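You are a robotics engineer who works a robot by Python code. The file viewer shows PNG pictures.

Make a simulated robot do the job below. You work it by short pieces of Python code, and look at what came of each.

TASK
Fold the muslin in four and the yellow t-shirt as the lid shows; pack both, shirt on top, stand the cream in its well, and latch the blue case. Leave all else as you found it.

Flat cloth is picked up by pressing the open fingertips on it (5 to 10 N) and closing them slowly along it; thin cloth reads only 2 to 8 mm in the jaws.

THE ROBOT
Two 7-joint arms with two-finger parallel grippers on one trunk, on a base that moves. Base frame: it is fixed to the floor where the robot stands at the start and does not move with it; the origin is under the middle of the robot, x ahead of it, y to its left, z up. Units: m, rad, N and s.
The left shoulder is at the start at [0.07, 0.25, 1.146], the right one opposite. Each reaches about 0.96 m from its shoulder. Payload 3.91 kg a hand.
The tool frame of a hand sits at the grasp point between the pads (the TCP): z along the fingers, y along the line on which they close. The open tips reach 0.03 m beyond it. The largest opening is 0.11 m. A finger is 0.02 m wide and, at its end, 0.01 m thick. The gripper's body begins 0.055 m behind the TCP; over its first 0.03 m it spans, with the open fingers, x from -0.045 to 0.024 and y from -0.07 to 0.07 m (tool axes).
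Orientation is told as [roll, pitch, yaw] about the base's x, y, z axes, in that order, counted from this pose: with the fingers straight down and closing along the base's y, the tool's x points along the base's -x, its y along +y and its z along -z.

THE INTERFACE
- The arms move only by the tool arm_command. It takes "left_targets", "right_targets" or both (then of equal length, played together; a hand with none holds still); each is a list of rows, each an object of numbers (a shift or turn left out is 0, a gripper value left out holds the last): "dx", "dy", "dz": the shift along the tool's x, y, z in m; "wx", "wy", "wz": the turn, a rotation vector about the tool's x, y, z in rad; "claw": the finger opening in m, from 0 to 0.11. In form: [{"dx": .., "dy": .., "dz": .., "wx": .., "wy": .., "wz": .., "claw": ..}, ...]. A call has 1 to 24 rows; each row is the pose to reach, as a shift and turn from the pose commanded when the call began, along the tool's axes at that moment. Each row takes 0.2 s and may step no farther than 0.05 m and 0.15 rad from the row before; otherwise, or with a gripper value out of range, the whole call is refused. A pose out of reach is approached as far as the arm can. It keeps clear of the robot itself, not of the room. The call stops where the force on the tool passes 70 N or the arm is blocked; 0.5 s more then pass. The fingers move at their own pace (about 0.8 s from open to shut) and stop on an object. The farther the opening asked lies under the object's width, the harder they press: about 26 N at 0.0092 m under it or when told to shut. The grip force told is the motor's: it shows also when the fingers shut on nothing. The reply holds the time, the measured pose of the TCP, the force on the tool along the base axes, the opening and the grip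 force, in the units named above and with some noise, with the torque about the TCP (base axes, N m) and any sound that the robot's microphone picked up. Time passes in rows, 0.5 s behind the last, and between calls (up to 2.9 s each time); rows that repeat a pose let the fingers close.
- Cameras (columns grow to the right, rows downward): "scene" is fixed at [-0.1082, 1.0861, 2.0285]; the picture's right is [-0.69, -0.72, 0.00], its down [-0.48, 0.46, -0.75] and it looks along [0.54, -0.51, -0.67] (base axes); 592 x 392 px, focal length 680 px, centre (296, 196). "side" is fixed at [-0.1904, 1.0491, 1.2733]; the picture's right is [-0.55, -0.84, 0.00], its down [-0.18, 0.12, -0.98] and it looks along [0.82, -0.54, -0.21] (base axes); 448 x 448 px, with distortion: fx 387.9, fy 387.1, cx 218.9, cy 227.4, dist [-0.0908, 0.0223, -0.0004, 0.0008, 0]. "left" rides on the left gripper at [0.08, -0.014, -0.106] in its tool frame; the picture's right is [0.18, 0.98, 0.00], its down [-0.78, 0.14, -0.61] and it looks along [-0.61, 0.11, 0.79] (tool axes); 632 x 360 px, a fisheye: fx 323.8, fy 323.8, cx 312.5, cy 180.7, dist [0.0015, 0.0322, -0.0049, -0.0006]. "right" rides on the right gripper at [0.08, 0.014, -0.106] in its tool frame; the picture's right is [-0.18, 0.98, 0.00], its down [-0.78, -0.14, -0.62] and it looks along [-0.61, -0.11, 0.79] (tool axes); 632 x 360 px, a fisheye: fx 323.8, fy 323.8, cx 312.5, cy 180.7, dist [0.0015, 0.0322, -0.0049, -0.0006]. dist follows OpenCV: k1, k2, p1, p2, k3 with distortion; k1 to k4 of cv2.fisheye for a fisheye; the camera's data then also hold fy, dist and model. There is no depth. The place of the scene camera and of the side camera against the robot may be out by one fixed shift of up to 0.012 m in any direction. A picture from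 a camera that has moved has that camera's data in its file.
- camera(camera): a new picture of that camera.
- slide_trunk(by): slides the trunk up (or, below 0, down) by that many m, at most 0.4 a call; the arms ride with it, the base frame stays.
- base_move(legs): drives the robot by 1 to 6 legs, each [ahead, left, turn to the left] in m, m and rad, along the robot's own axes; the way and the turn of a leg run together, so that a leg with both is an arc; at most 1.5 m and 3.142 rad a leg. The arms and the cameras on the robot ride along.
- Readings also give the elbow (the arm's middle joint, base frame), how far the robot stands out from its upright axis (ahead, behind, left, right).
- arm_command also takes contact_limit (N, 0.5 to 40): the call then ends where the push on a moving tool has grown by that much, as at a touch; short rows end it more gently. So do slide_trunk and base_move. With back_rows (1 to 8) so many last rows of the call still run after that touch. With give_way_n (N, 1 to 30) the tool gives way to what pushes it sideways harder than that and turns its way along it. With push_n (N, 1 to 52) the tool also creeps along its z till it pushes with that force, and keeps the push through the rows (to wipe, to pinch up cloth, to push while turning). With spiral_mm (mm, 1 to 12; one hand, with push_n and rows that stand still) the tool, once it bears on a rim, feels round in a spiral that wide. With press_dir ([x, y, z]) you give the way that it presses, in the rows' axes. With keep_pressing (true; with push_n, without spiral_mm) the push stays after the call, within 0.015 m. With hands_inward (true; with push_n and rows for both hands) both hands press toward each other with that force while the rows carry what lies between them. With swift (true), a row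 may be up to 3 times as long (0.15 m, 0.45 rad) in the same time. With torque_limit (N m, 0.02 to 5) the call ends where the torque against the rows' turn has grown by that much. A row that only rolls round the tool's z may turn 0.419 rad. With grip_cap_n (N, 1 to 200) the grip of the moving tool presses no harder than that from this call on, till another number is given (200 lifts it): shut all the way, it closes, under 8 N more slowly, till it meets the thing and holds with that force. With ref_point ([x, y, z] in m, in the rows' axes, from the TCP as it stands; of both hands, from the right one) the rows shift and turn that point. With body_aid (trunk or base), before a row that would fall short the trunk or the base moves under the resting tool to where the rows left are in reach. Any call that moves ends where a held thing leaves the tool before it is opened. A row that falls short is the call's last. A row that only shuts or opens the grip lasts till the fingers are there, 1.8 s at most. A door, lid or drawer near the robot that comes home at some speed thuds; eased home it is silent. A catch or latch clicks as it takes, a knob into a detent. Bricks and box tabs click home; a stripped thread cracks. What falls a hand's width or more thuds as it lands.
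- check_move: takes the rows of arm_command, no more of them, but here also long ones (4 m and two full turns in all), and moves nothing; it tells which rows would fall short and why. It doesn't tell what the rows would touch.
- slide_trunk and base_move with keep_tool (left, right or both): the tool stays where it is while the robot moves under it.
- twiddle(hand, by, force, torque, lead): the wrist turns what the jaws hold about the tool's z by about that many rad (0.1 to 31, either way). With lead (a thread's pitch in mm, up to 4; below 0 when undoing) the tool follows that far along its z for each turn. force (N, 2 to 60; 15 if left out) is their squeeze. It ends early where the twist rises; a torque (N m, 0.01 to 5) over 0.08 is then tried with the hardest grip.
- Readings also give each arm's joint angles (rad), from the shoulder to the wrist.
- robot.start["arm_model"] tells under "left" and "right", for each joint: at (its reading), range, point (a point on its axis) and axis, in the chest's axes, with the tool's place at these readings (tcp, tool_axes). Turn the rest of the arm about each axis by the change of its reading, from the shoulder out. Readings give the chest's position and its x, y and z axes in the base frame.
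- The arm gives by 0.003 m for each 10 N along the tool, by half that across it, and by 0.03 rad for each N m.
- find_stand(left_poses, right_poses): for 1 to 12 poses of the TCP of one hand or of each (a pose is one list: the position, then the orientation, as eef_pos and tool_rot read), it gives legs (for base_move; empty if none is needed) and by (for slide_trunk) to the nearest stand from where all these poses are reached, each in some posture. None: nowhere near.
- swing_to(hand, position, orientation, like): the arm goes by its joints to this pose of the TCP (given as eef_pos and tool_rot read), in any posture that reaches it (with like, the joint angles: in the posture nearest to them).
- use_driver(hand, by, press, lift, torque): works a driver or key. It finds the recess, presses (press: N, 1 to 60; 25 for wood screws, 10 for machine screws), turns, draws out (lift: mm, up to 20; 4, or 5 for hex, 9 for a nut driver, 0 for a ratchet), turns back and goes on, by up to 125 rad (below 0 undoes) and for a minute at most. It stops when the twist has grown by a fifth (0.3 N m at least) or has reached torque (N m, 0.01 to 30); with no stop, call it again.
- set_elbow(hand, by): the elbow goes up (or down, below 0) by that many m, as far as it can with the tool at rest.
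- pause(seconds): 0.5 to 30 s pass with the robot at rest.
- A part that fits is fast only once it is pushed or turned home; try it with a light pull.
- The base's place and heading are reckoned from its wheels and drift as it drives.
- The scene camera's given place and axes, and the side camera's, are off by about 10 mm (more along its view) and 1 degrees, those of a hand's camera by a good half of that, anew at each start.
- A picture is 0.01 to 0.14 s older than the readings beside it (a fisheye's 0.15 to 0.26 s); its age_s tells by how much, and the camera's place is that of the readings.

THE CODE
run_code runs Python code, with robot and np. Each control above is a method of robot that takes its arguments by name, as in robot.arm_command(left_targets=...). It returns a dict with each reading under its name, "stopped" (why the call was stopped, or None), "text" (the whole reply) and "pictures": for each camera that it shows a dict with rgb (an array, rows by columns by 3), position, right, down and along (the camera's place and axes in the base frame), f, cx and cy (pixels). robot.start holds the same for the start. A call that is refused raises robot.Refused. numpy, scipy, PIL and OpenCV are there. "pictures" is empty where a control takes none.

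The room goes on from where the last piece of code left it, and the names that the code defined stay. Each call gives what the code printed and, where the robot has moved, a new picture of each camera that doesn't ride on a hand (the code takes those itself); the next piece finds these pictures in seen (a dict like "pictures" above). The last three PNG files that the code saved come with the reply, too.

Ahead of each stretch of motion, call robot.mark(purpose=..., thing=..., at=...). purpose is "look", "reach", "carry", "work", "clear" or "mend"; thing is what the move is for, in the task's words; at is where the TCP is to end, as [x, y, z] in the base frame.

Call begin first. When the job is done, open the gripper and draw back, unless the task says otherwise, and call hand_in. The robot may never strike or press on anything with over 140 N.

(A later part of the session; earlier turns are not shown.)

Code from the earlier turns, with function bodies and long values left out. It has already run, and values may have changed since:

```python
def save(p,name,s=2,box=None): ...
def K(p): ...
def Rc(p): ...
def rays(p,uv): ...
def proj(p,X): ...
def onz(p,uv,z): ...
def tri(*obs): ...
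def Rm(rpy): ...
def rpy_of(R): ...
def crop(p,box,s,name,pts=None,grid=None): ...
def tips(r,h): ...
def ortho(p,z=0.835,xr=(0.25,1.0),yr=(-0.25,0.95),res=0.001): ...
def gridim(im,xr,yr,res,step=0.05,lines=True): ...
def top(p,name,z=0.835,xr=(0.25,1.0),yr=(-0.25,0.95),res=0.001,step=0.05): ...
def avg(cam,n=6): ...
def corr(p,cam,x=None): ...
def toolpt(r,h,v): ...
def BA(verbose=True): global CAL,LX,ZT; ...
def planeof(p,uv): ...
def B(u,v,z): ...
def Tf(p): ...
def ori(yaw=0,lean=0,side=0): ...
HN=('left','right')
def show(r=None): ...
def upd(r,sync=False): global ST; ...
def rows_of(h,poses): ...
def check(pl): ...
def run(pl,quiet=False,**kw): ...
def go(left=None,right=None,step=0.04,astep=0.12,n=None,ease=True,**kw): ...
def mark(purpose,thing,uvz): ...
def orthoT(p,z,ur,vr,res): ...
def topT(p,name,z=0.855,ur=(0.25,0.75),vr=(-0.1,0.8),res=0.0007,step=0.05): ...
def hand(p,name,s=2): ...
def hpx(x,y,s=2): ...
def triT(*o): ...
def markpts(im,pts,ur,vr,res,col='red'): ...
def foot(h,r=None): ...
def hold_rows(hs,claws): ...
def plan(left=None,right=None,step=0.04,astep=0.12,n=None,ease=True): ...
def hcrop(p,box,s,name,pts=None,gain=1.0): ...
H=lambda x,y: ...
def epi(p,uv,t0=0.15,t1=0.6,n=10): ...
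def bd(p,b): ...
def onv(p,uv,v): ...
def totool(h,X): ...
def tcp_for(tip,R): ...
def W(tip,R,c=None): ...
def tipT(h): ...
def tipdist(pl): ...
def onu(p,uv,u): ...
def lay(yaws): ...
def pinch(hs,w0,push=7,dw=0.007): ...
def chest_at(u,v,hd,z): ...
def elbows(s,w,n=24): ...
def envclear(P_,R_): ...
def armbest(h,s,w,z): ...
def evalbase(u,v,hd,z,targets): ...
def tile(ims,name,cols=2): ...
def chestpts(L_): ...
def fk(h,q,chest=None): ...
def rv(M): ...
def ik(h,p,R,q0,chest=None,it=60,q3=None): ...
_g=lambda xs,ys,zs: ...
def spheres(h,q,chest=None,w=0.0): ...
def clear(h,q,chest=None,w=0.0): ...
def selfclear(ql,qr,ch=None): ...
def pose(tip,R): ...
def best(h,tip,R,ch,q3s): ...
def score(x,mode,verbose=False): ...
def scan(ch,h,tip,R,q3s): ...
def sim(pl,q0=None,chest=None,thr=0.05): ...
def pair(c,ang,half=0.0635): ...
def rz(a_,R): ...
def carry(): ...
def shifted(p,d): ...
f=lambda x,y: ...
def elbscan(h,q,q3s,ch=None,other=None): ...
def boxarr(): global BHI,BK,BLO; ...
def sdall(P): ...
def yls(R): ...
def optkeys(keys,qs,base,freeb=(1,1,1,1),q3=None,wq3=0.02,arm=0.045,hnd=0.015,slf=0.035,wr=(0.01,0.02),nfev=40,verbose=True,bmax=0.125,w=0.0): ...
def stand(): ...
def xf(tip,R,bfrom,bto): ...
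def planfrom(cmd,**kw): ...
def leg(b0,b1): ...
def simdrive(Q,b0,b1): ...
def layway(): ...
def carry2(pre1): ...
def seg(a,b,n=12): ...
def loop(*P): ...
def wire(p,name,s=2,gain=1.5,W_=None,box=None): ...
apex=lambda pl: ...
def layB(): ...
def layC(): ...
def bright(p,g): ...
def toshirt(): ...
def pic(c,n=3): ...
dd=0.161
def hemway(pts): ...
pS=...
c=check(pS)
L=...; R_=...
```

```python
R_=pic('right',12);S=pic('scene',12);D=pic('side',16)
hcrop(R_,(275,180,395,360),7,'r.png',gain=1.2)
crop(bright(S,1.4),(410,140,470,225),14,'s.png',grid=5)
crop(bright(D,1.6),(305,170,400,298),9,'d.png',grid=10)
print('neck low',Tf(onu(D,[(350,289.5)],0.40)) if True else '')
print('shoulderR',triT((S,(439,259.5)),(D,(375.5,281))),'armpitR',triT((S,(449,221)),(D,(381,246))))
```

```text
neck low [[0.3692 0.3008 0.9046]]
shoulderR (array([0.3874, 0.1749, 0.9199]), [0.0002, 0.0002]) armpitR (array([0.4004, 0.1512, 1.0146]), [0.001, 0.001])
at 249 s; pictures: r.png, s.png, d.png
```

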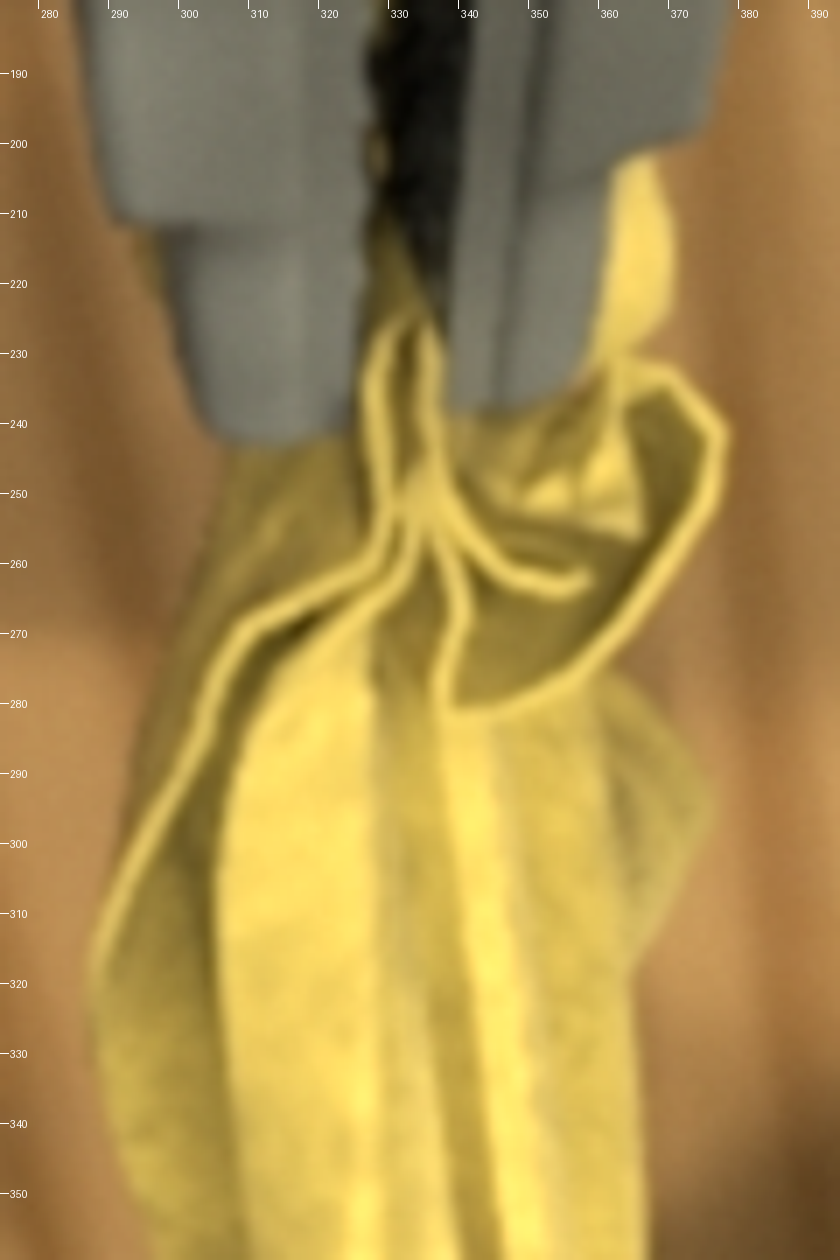

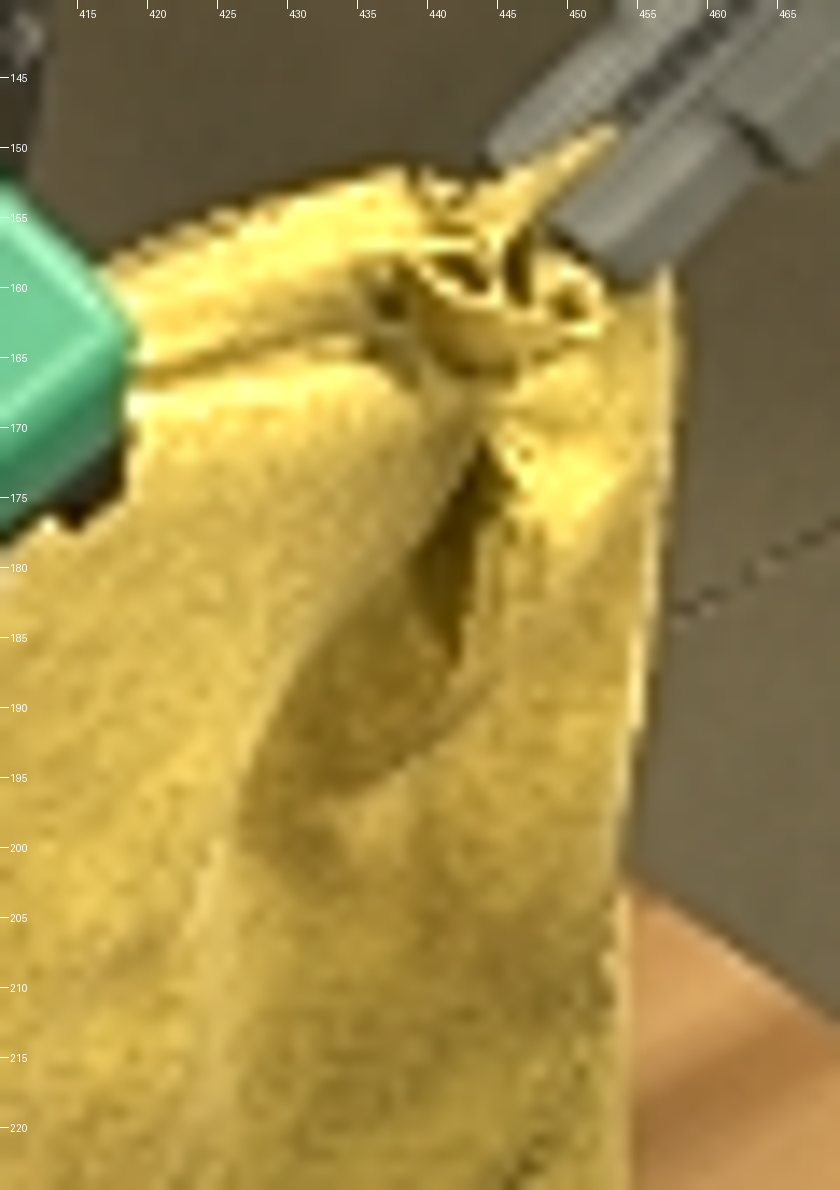

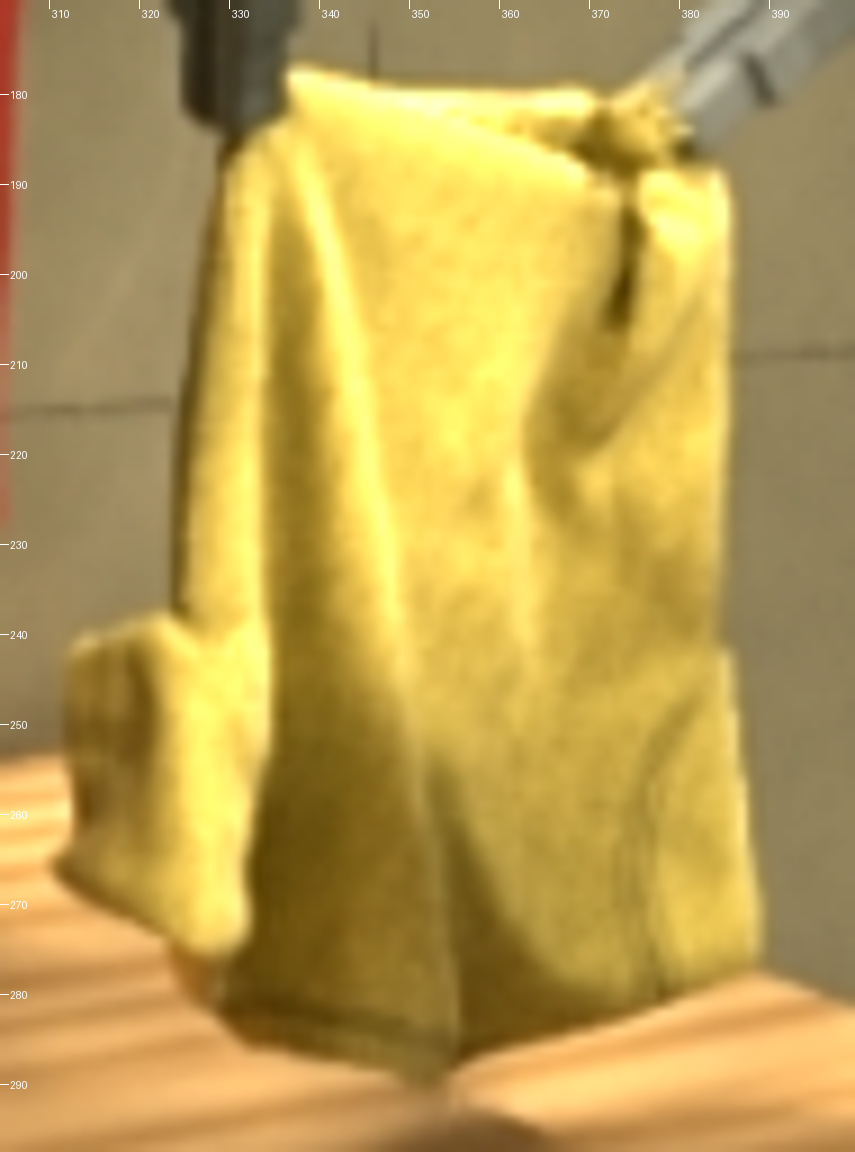

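```python
print('Lcuff',triT((S,(362.5,238)),(D,(313,241))))
print('R sleeve tip',[Tf(onz(R_,[H(294,218)],z))[0].round(3).tolist() for z in (0.95,1.0)])
way1=[((0.32,0.245,1.185),(-90,2,-18),(-92,0,50)),((0.25,0.25,1.10),(-90,-8,-18),(-92,-8,48)),((0.245,0.25,0.99),(-90,-6,-18),(-95,-6,48)),((0.265,0.25,0.915),(-90,0,-15),(-110,0,48)),((0.33,0.255,0.89),(-90,0,-12),(-150,0,50)),((0.45,0.27,0.884),(-90,0,-10),(-175,0,50))]
pS=plan(**hemway(way1),step=0.035)
print(len(pS['left']),tipdist(pS));Q2=sim(pS);c=check(pS)
```

```text
Lcuff (array([0.463 , 0.3459, 1.0339]), [0.0001, 0.0001])
R sleeve tip [[0.473, 0.235, 0.95], [0.466, 0.218, 1.0]]
23 [0.162 0.162 0.162 0.162 0.162 0.162 0.162 0.162 0.162 0.162 0.162 0.162
 0.162 0.162 0.162 0.162 0.162 0.162 0.162 0.162 0.162 0.162 0.162]
left elbow [0.34 0.68 1.3 ] q [ 1.66  0.47 -2.16  1.75  1.63 -0.86 -0.36] err 0.0002 lim {} {}
right elbow [ 0.22 -0.26  1.12] q [ 0.97  0.81 -1.44  1.72 -1.28  0.71  0.44] err 0.0002 lim {4: 0.04} {'table': (0.027, 'body')}
  self (0.15, 'body', 'body')
check: every row is in reach
at 249 s; pictures: scene, side
```

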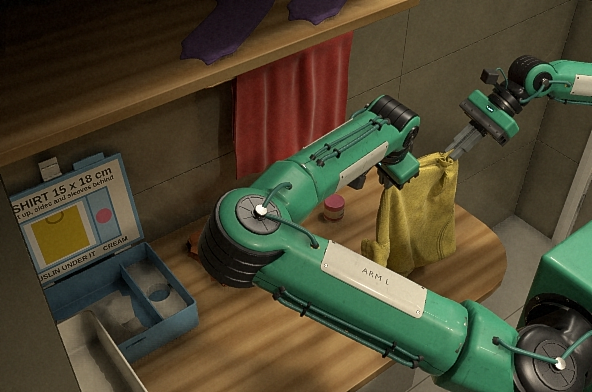

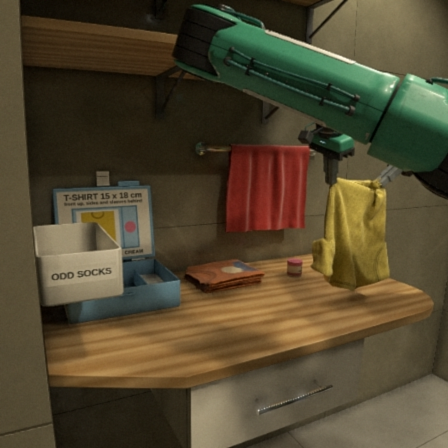

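```python
way1=[((0.32,0.245,1.18),(-90,2,-18),(-92,-2,50)),((0.255,0.25,1.09),(-90,-8,-18),(-92,-12,48)),((0.25,0.25,0.99),(-90,-6,-18),(-95,-8,48)),((0.272,0.25,0.915),(-90,0,-15),(-110,0,48)),((0.335,0.26,0.888),(-90,0,-12),(-150,0,50)),((0.415,0.28,0.878),(-90,0,-10),(-175,0,50))]
pS=plan(**hemway(way1),step=0.035)
print(len(pS['left']));Q2=sim(pS);c=check(pS)
if 'every row' in c['text']:
    mark('work','yellow t-shirt',(0.415,0.28,0.90))
    r=run(pS)
    L=pic('left',6);R_=pic('right',6);S=pic('scene',8);D=pic('side',8)
    tile([hand(bright(L,1.4),None,1.6),hand(bright(R_,1.4),None,1.6)],'h.png',1)
    tile([crop(bright(S,1.4),(340,200,520,392),4.5,None,grid=10),crop(bright(D,1.4),(280,230,448,410),5,None,grid=10)],'s.png',2)
```

```text
23
left elbow [0.33 0.7  1.3 ] q [ 1.66  0.51 -2.19  1.86  1.54 -0.83 -0.26] err 0.0002 lim {} {}
right elbow [ 0.21 -0.27  1.11] q [ 0.94  0.83 -1.48  1.82 -1.37  0.65  0.53] err 0.0002 lim {4: 0.09} {'table': (0.021, 'body')}
  self (0.15, 'body', 'body')
check: every row is in reach
  | left joints allow a turn about the tool's z of: [2.618, -3.316] / right joints allow a turn about the tool's z of: [4.014, -3.491]
t 254.5 stopped None
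  left uvz [0.4217 0.366  0.9083] rpyT [  0.2 -10.3 -90. ] w 0.003 g 26.1 F [-0.6, -0.6, 0.2] elb [0.33  0.704 1.293] q [1.63, 0.52, -2.16, 1.87, 1.49, -0.84, -0.24]
  right uvz [0.4098 0.1777 0.8921] rpyT [ -49.9    3.7 -176.7] w 0.004 g 25.8 F [-0.6, 1.1, 0.4] elb [ 0.212 -0.266  1.116] q [0.94, 0.84, -1.47, 1.83, -1.39, 0.65, 0.54]
at 255 s; pictures: scene, side, h.png, s.png
```

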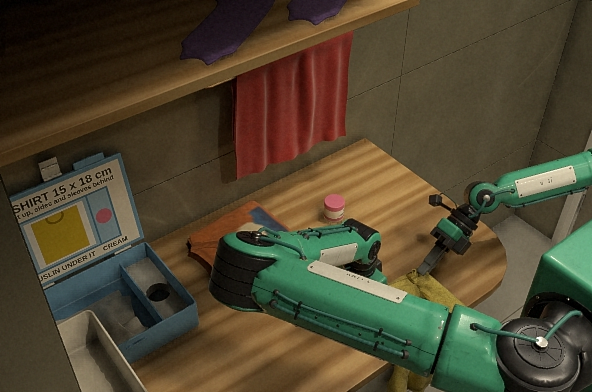

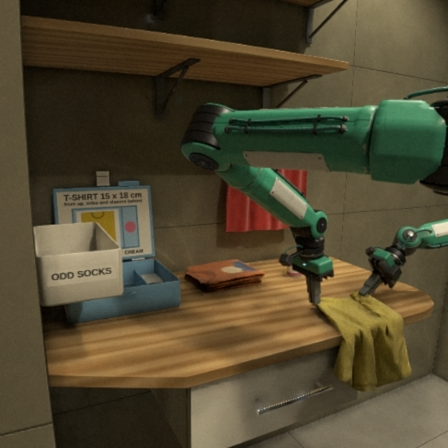

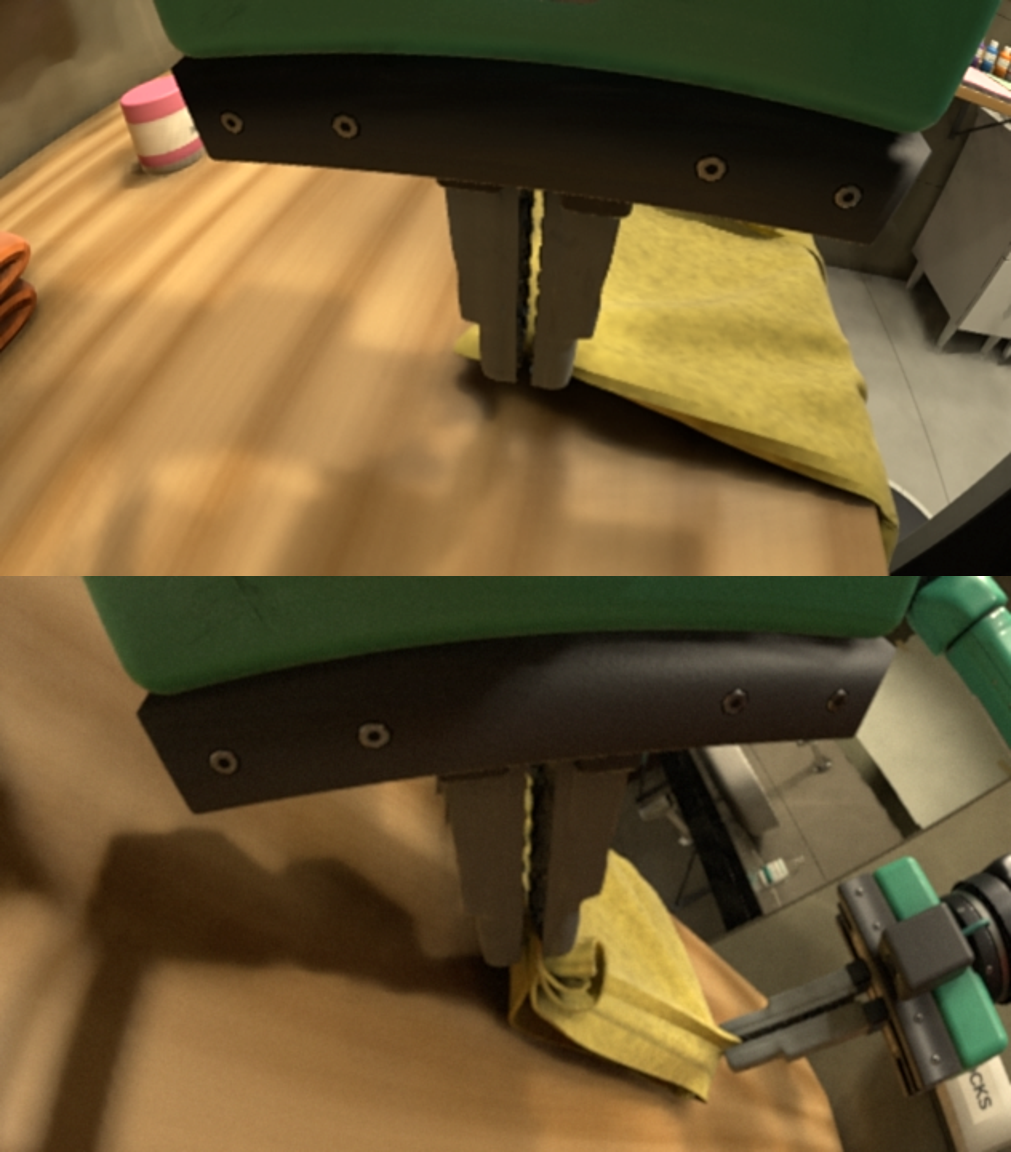

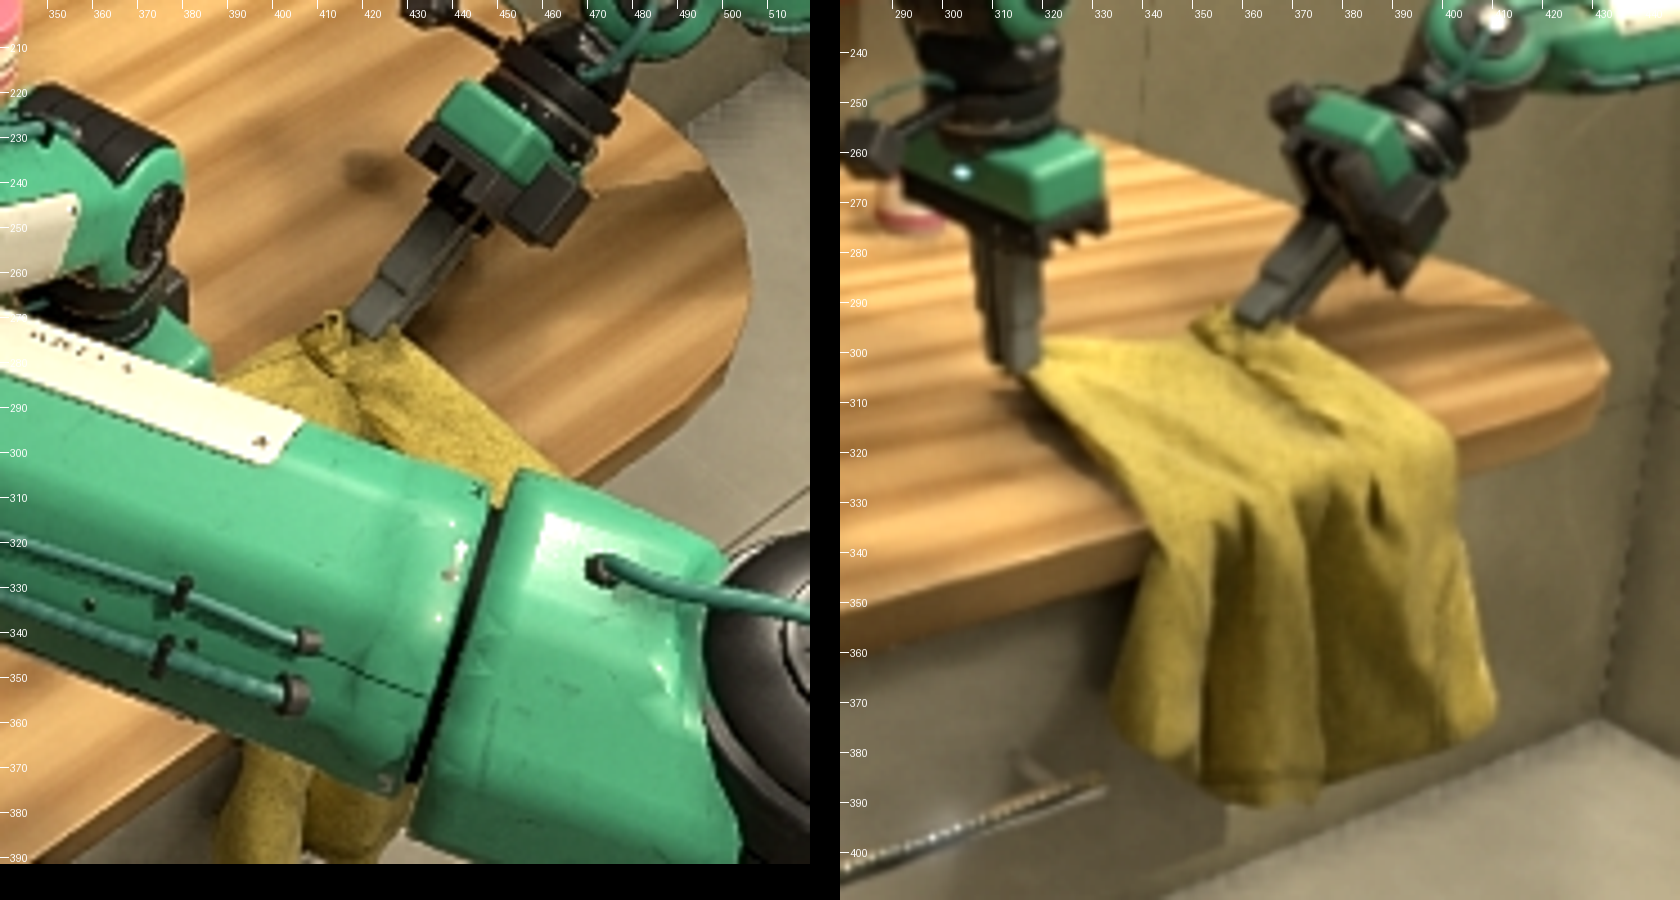

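```python
pO=plan(**hemway([((0.48,0.285,0.874),(-90,0,-10),(-180,0,50))]),step=0.02)
tr=(0.474,0.2045,0.868)
pW=planfrom({h:pO[h][-1] for h in HN},right=[W((0.474,0.2045,0.870),ori(-180,0,50),0.012),W((0.474,0.198,0.874),ori(-180,0,49),0.02),W((0.476,0.172,0.893),ori(-180,0,42),0.024),W((0.49,0.18,0.925),ori(-180,0,18),0.034),W((0.50,0.205,0.925),ori(-180,0,0),0.04)],step=0.012)
pW['right']=[pW['right'][0]]+pW['right']
pS={'right':pO['right']+pW['right'],'left':pO['left']+[pO['left'][-1]]*len(pW['right'])}
print(len(pS['left']));Q2=sim(pS);c=check(pS)
if 'every row' in c['text']:
    mark('mend','yellow t-shirt',(0.50,0.205,0.955))
    r=run(pS)
    L=pic('left',6);R_=pic('right',12);S=pic('scene',8);D=pic('side',8)
    hand(bright(R_,1.4),'h.png')
    hcrop(R_,(250,120,420,290),6,'r.png',gain=1.5)
    tile([crop(bright(S,1.4),(350,220,480,340),6,None,grid=10),crop(bright(D,1.4),(280,260,420,380),6,None,grid=10)],'s.png',2)
```

```text
17
right elbow [ 0.35 -0.12  1.23] q [ 1.43  0.41 -1.74  1.58 -1.7   1.35  1.21] err 0.0002 lim {} {'table': (0.018, 'body')}
left elbow [0.34 0.69 1.28] q [ 1.6   0.48 -2.11  1.65  1.65 -0.88 -0.47] err 0.0 lim {} {}
  self (0.067, 'body', 'body')
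check: every row is in reach
  | left joints allow a turn about the tool's z of: [2.443, -3.665] / right joints allow a turn about the tool's z of: [1.745, -4.189]
t 258.9 stopped None
  left uvz [0.4864 0.3717 0.9045] rpyT [  0.2 -10.4 -90. ] w 0.003 g 26.3 F [-0.4, 0.1, 0.3] elb [0.337 0.69  1.284] q [1.61, 0.49, -2.12, 1.66, 1.64, -0.87, -0.46]
  right uvz [0.5013 0.206  0.9557] rpyT [   0.    -0.3 -179.8] w 0.04 g 0.1 F [-0.3, -0.5, 0.1] elb [ 0.351 -0.126  1.226] q [1.44, 0.42, -1.72, 1.6, -1.7, 1.37, 1.21]
at 259 s; pictures: scene, side, h.png, r.png, s.png
```

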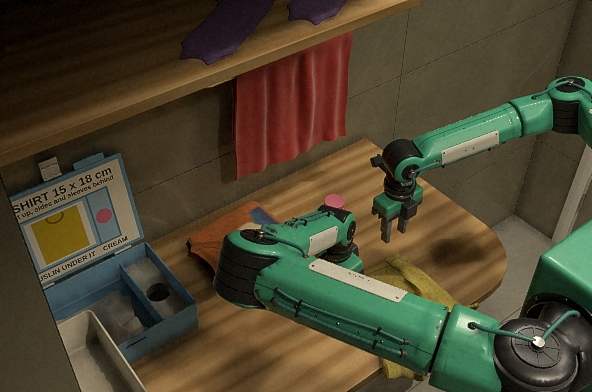

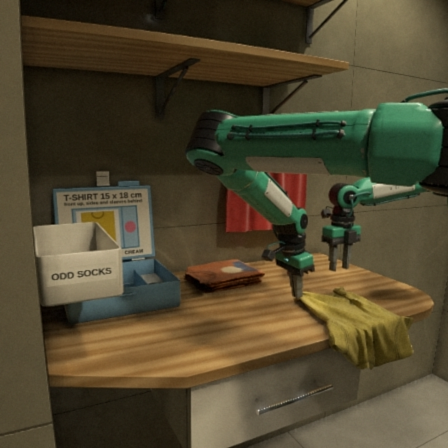

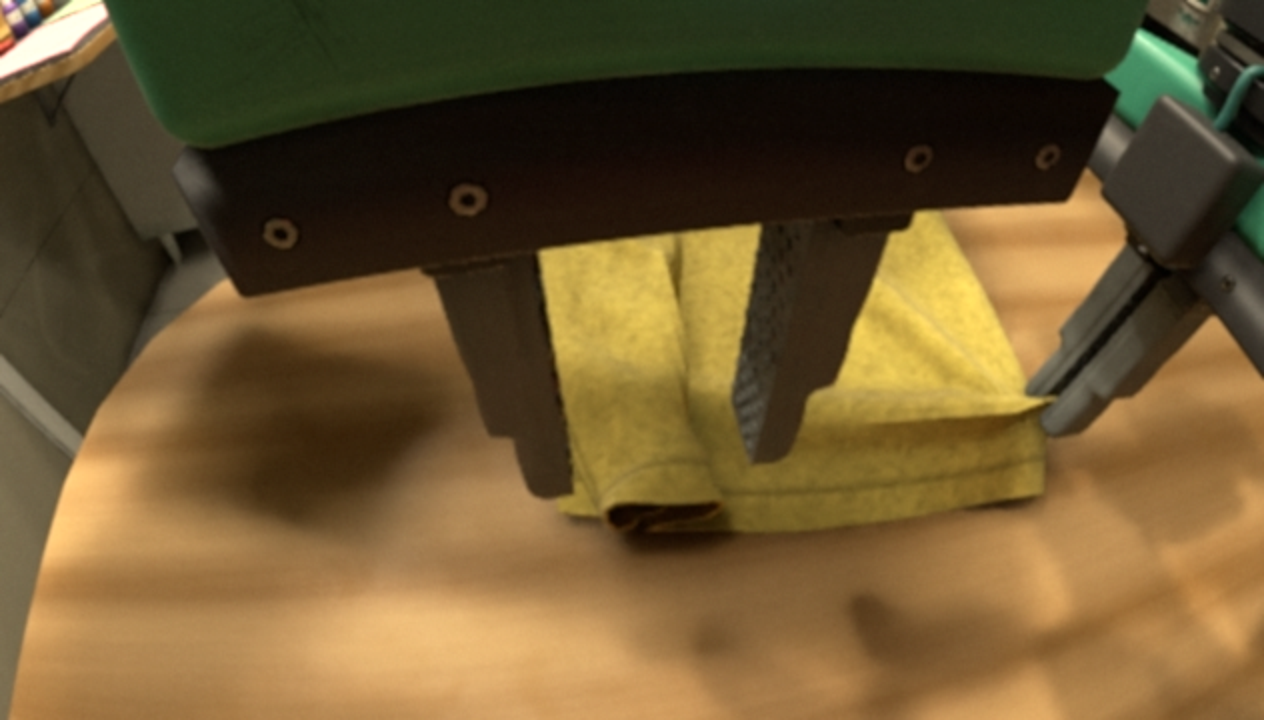

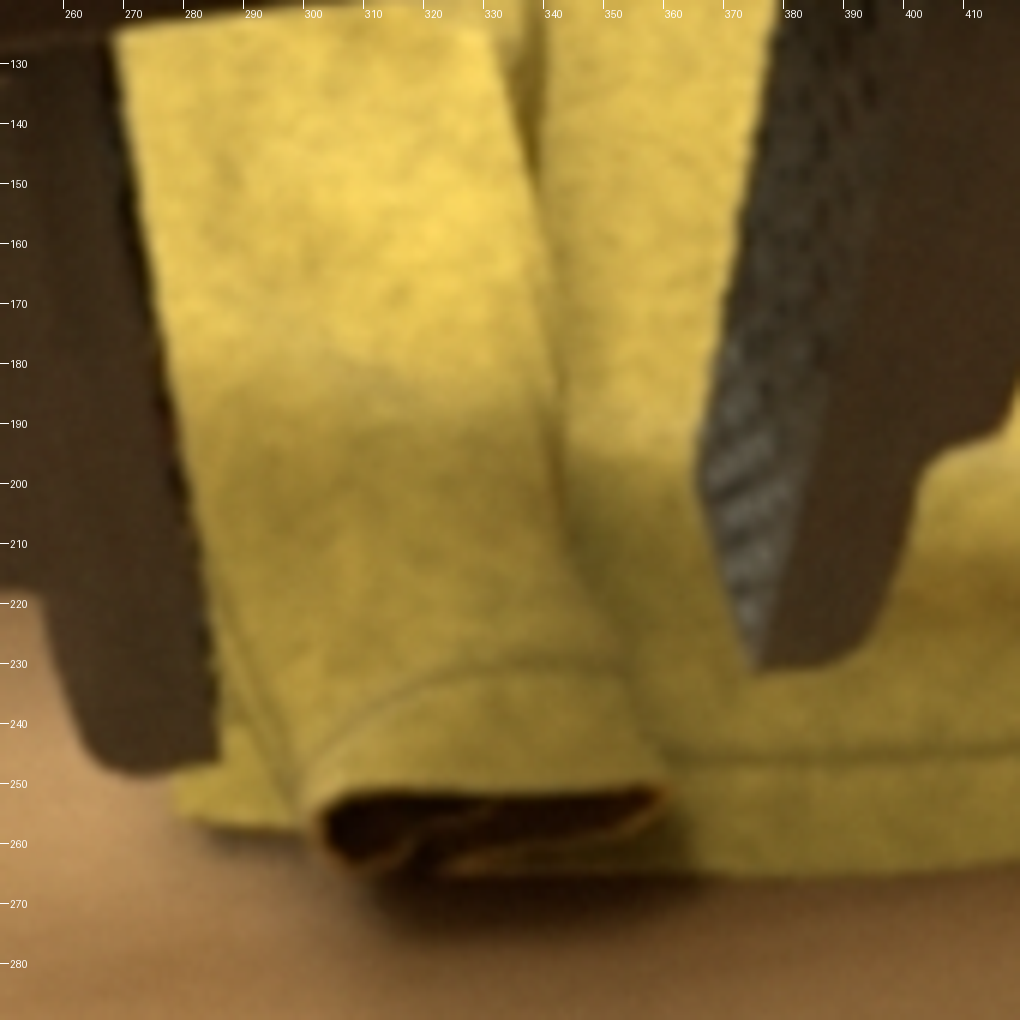

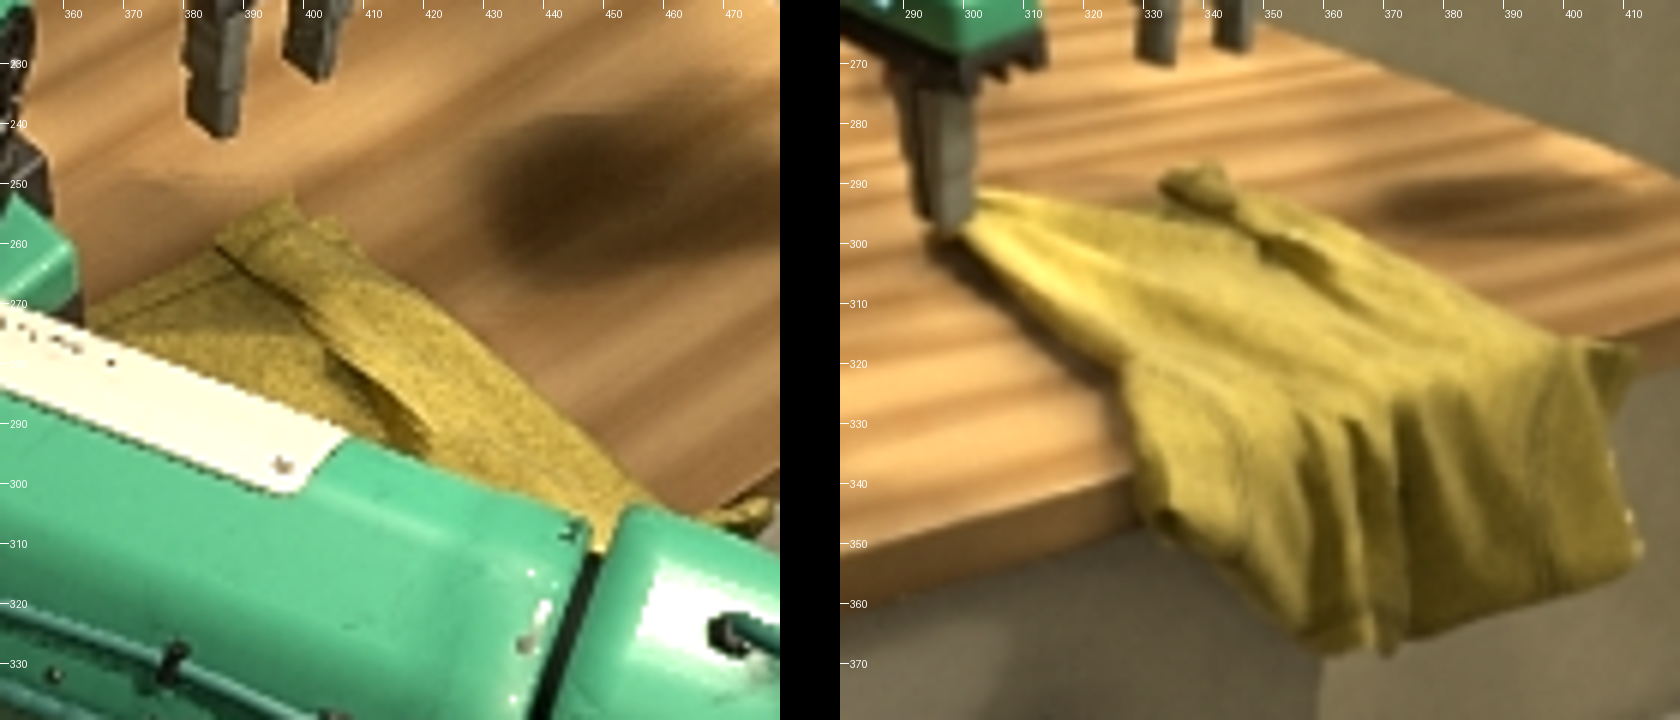

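```python
print('corner',triT((R_,H(279,255)),(S,(404,255.5))))
print('pleat R',triT((R_,H(303,256)),(S,(398,252))),'pleat L',triT((R_,H(360,252)),(S,(385.5,259))))
print(Tf(onz(R_,[H(298,245),H(285,215),H(279,255),H(520,247),H(400,265)],0.863)))
ur=(0.30,0.56);vr=(0.12,0.42);res=0.0003
tile([topT(bright(p,1.5),None,0.863,ur,vr,res,0.02) for p in (R_,S)],'top.png',2)
```

```text
corner (array([0.4808, 0.1788, 0.8568]), [0.001, 0.001])
pleat R (array([0.4896, 0.1935, 0.8705]), [0.0002, 0.0002]) pleat L (array([0.4926, 0.2302, 0.8683]), [0.0001, 0.0001])
[[0.4777 0.1917 0.863 ]
 [0.4528 0.1859 0.863 ]
 [0.4831 0.1783 0.863 ]
 [0.5146 0.351  0.863 ]
 [0.5049 0.255  0.863 ]]
at 259 s; pictures: top.png
```

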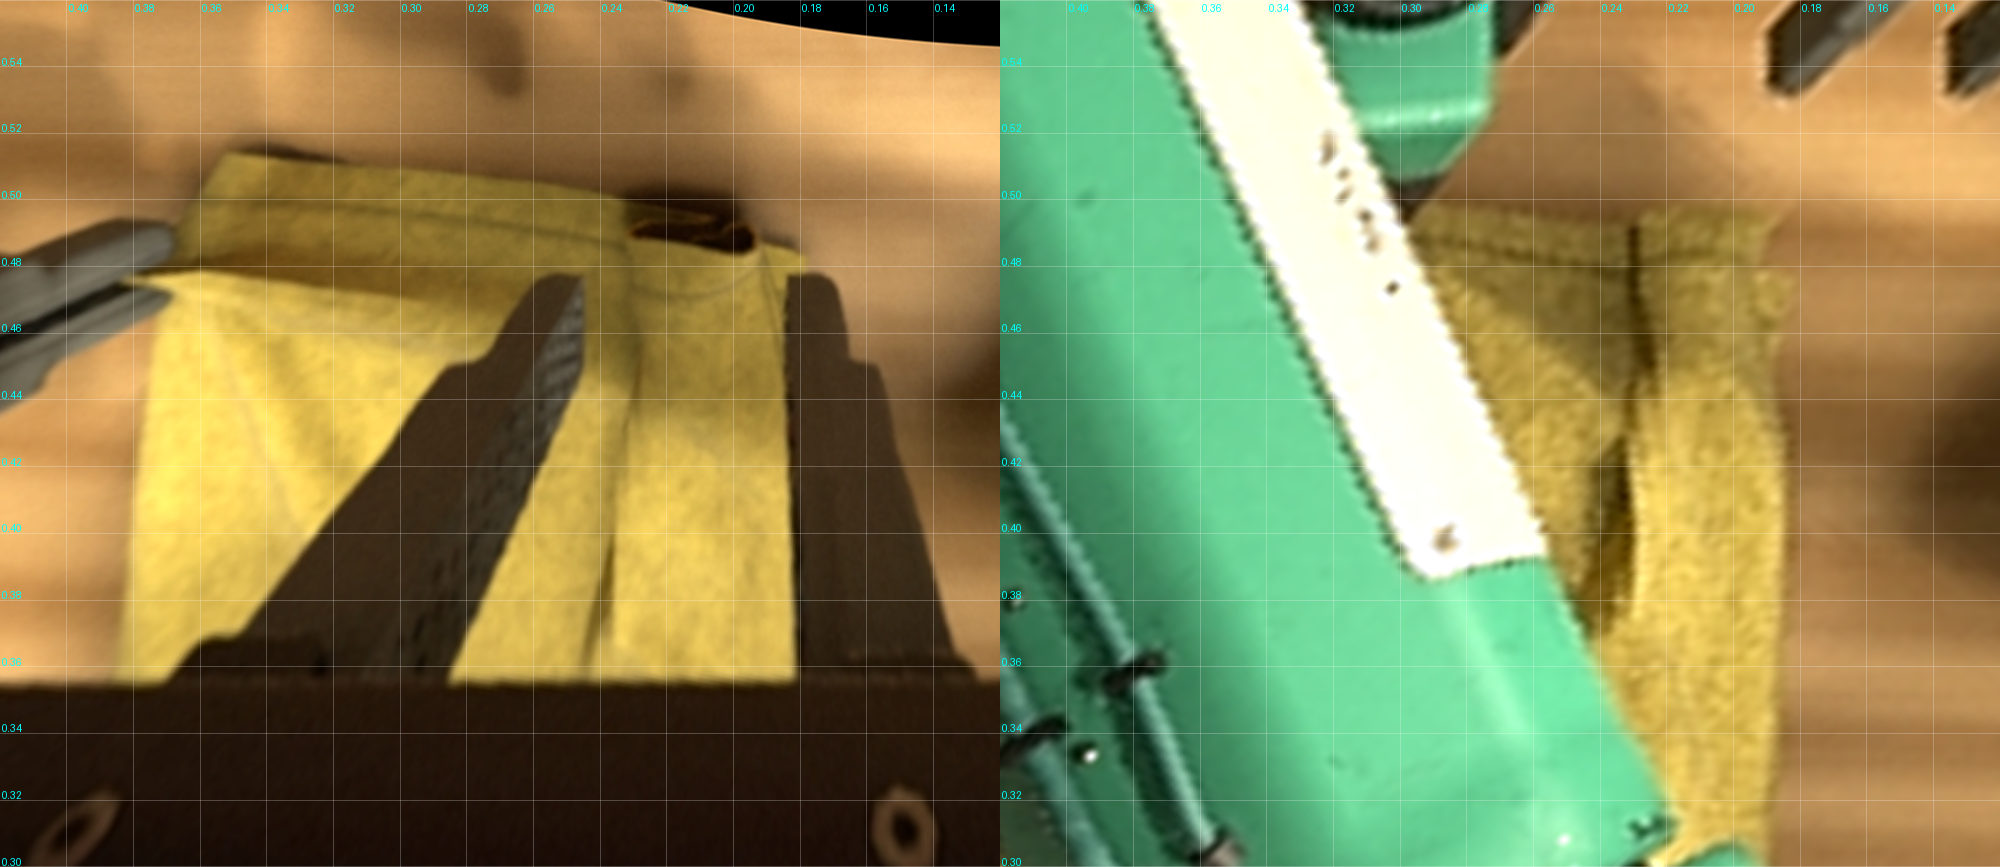

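```python
pS=plan(right=[W((0.47,0.19,0.905),ori(-125,0,4),0.042),W((0.449,0.187,0.882),ori(-88,0,4),0.042),W((0.448,0.187,0.868),ori(-88,0,4),0.042)],step=0.014,astep=0.14)
print(len(pS['right']));Q2=sim(pS);c=check(pS)
if 'every row' in c['text']:
    mark('reach','yellow t-shirt',(0.448,0.187,0.885))
    r=run(pS,quiet=True)
    R1=pic('right',6)
    r=pinch(['right'],0.042,push=6)
    R_=pic('right',8);S=pic('scene',6)
    tile([hcrop(R1,(200,130,470,330),3.3,None,gain=1.5),hcrop(R_,(200,130,470,330),3.3,None,gain=1.5)],'r.png',2)
```

```text
16
right elbow [ 0.34 -0.16  1.21] q [ 1.39  0.51 -1.85  1.74 -1.78  1.18 -0.31] err 0.0002 lim {} {}
  self (0.056, 'body', 'cam')
check: every row is in reach
  | right joints allow a turn about the tool's z of: [3.316, -2.618]
  | right joints allow a turn about the tool's z of: [4.014, -2.618]
t 265.7 stopped None
  left uvz [0.4862 0.3717 0.9046] rpyT [  0.2 -10.4 -90. ] w 0.003 g 26.1 F [-0.4, 0.1, 0.2] elb [0.337 0.69  1.283] q [1.61, 0.49, -2.12, 1.66, 1.64, -0.87, -0.46]
  right uvz [0.4497 0.1873 0.8843] rpyT [  0.    3.8 -87.9] w 0.0018 g 26.7 F [-0.3, -1.3, 7.1] elb [ 0.335 -0.155  1.205] q [1.38, 0.49, -1.86, 1.72, -1.79, 1.16, -0.31]
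at 266 s; pictures: scene, side, r.png
```

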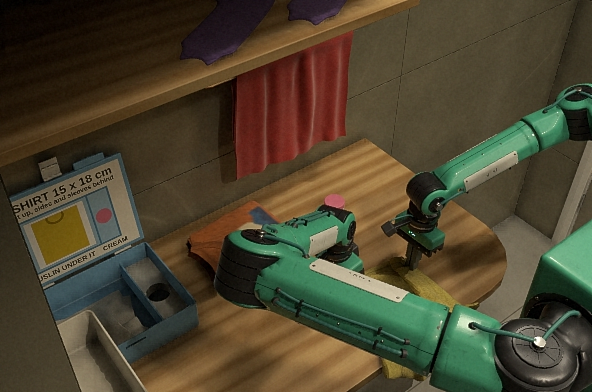

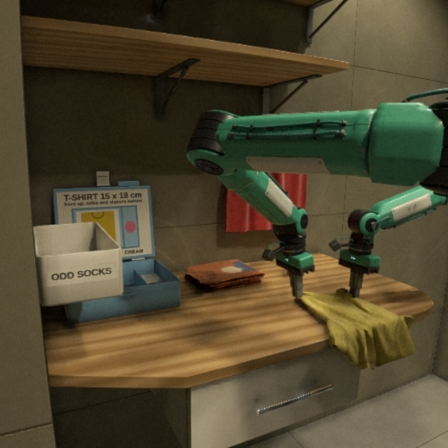

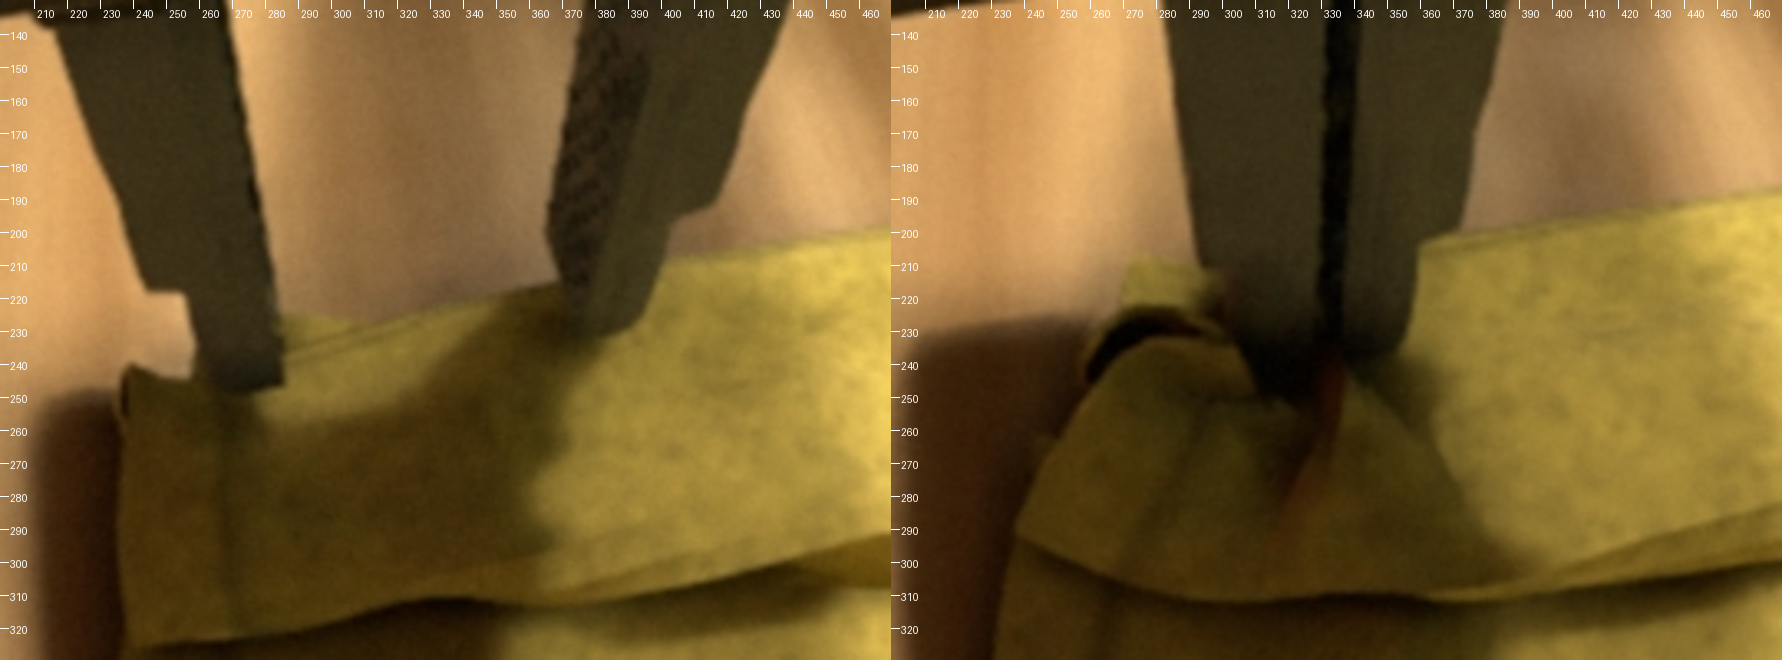

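```python
mark('work','yellow t-shirt',(0.482,0.15,0.91))
r=go(right=[W((0.452,0.186,0.872),ori(-88,0,4),0),W((0.475,0.168,0.882),ori(-89,0,8),0)],step=0.014,quiet=True)
r=go(right=[W((0.484,0.13,0.882),ori(-90,0,10),0)],step=0.008,ease=False,contact_limit=2.5)
print(tipT('left'),tipT('right'))
L=pic('left',6);R_=pic('right',8);S=pic('scene',8);D=pic('side',8)
tile([hand(bright(L,1.4),None,1.6),hand(bright(R_,1.4),None,1.6)],'h.png',1)
tile([crop(bright(S,1.4),(350,200,500,340),5.5,None,grid=10),crop(bright(D,1.4),(280,260,430,380),6,None,grid=10)],'s.png',2)
```

```text
| right joints allow a turn about the tool's z of: [3.491, -2.443]
  | right joints allow a turn about the tool's z of: [3.491, -2.443]
t 268.9 stopped None
  left uvz [0.4865 0.3713 0.9046] rpyT [  0.2 -10.4 -90. ] w 0.003 g 26.1 F [-0.3, 0.0, 0.5] elb [0.337 0.69  1.283] q [1.61, 0.49, -2.12, 1.66, 1.64, -0.87, -0.46]
  right uvz [0.4828 0.1241 0.9089] rpyT [  0.1  10.2 -90.1] w 0.0018 g 25.8 F [-0.3, 0.3, -0.1] elb [ 0.302 -0.214  1.214] q [1.38, 0.67, -1.79, 1.72, -1.69, 1.1, -0.5]
[0.4866 0.3659 0.8751] [0.4829 0.1294 0.8794]
at 269 s; pictures: scene, side, h.png, s.png
```

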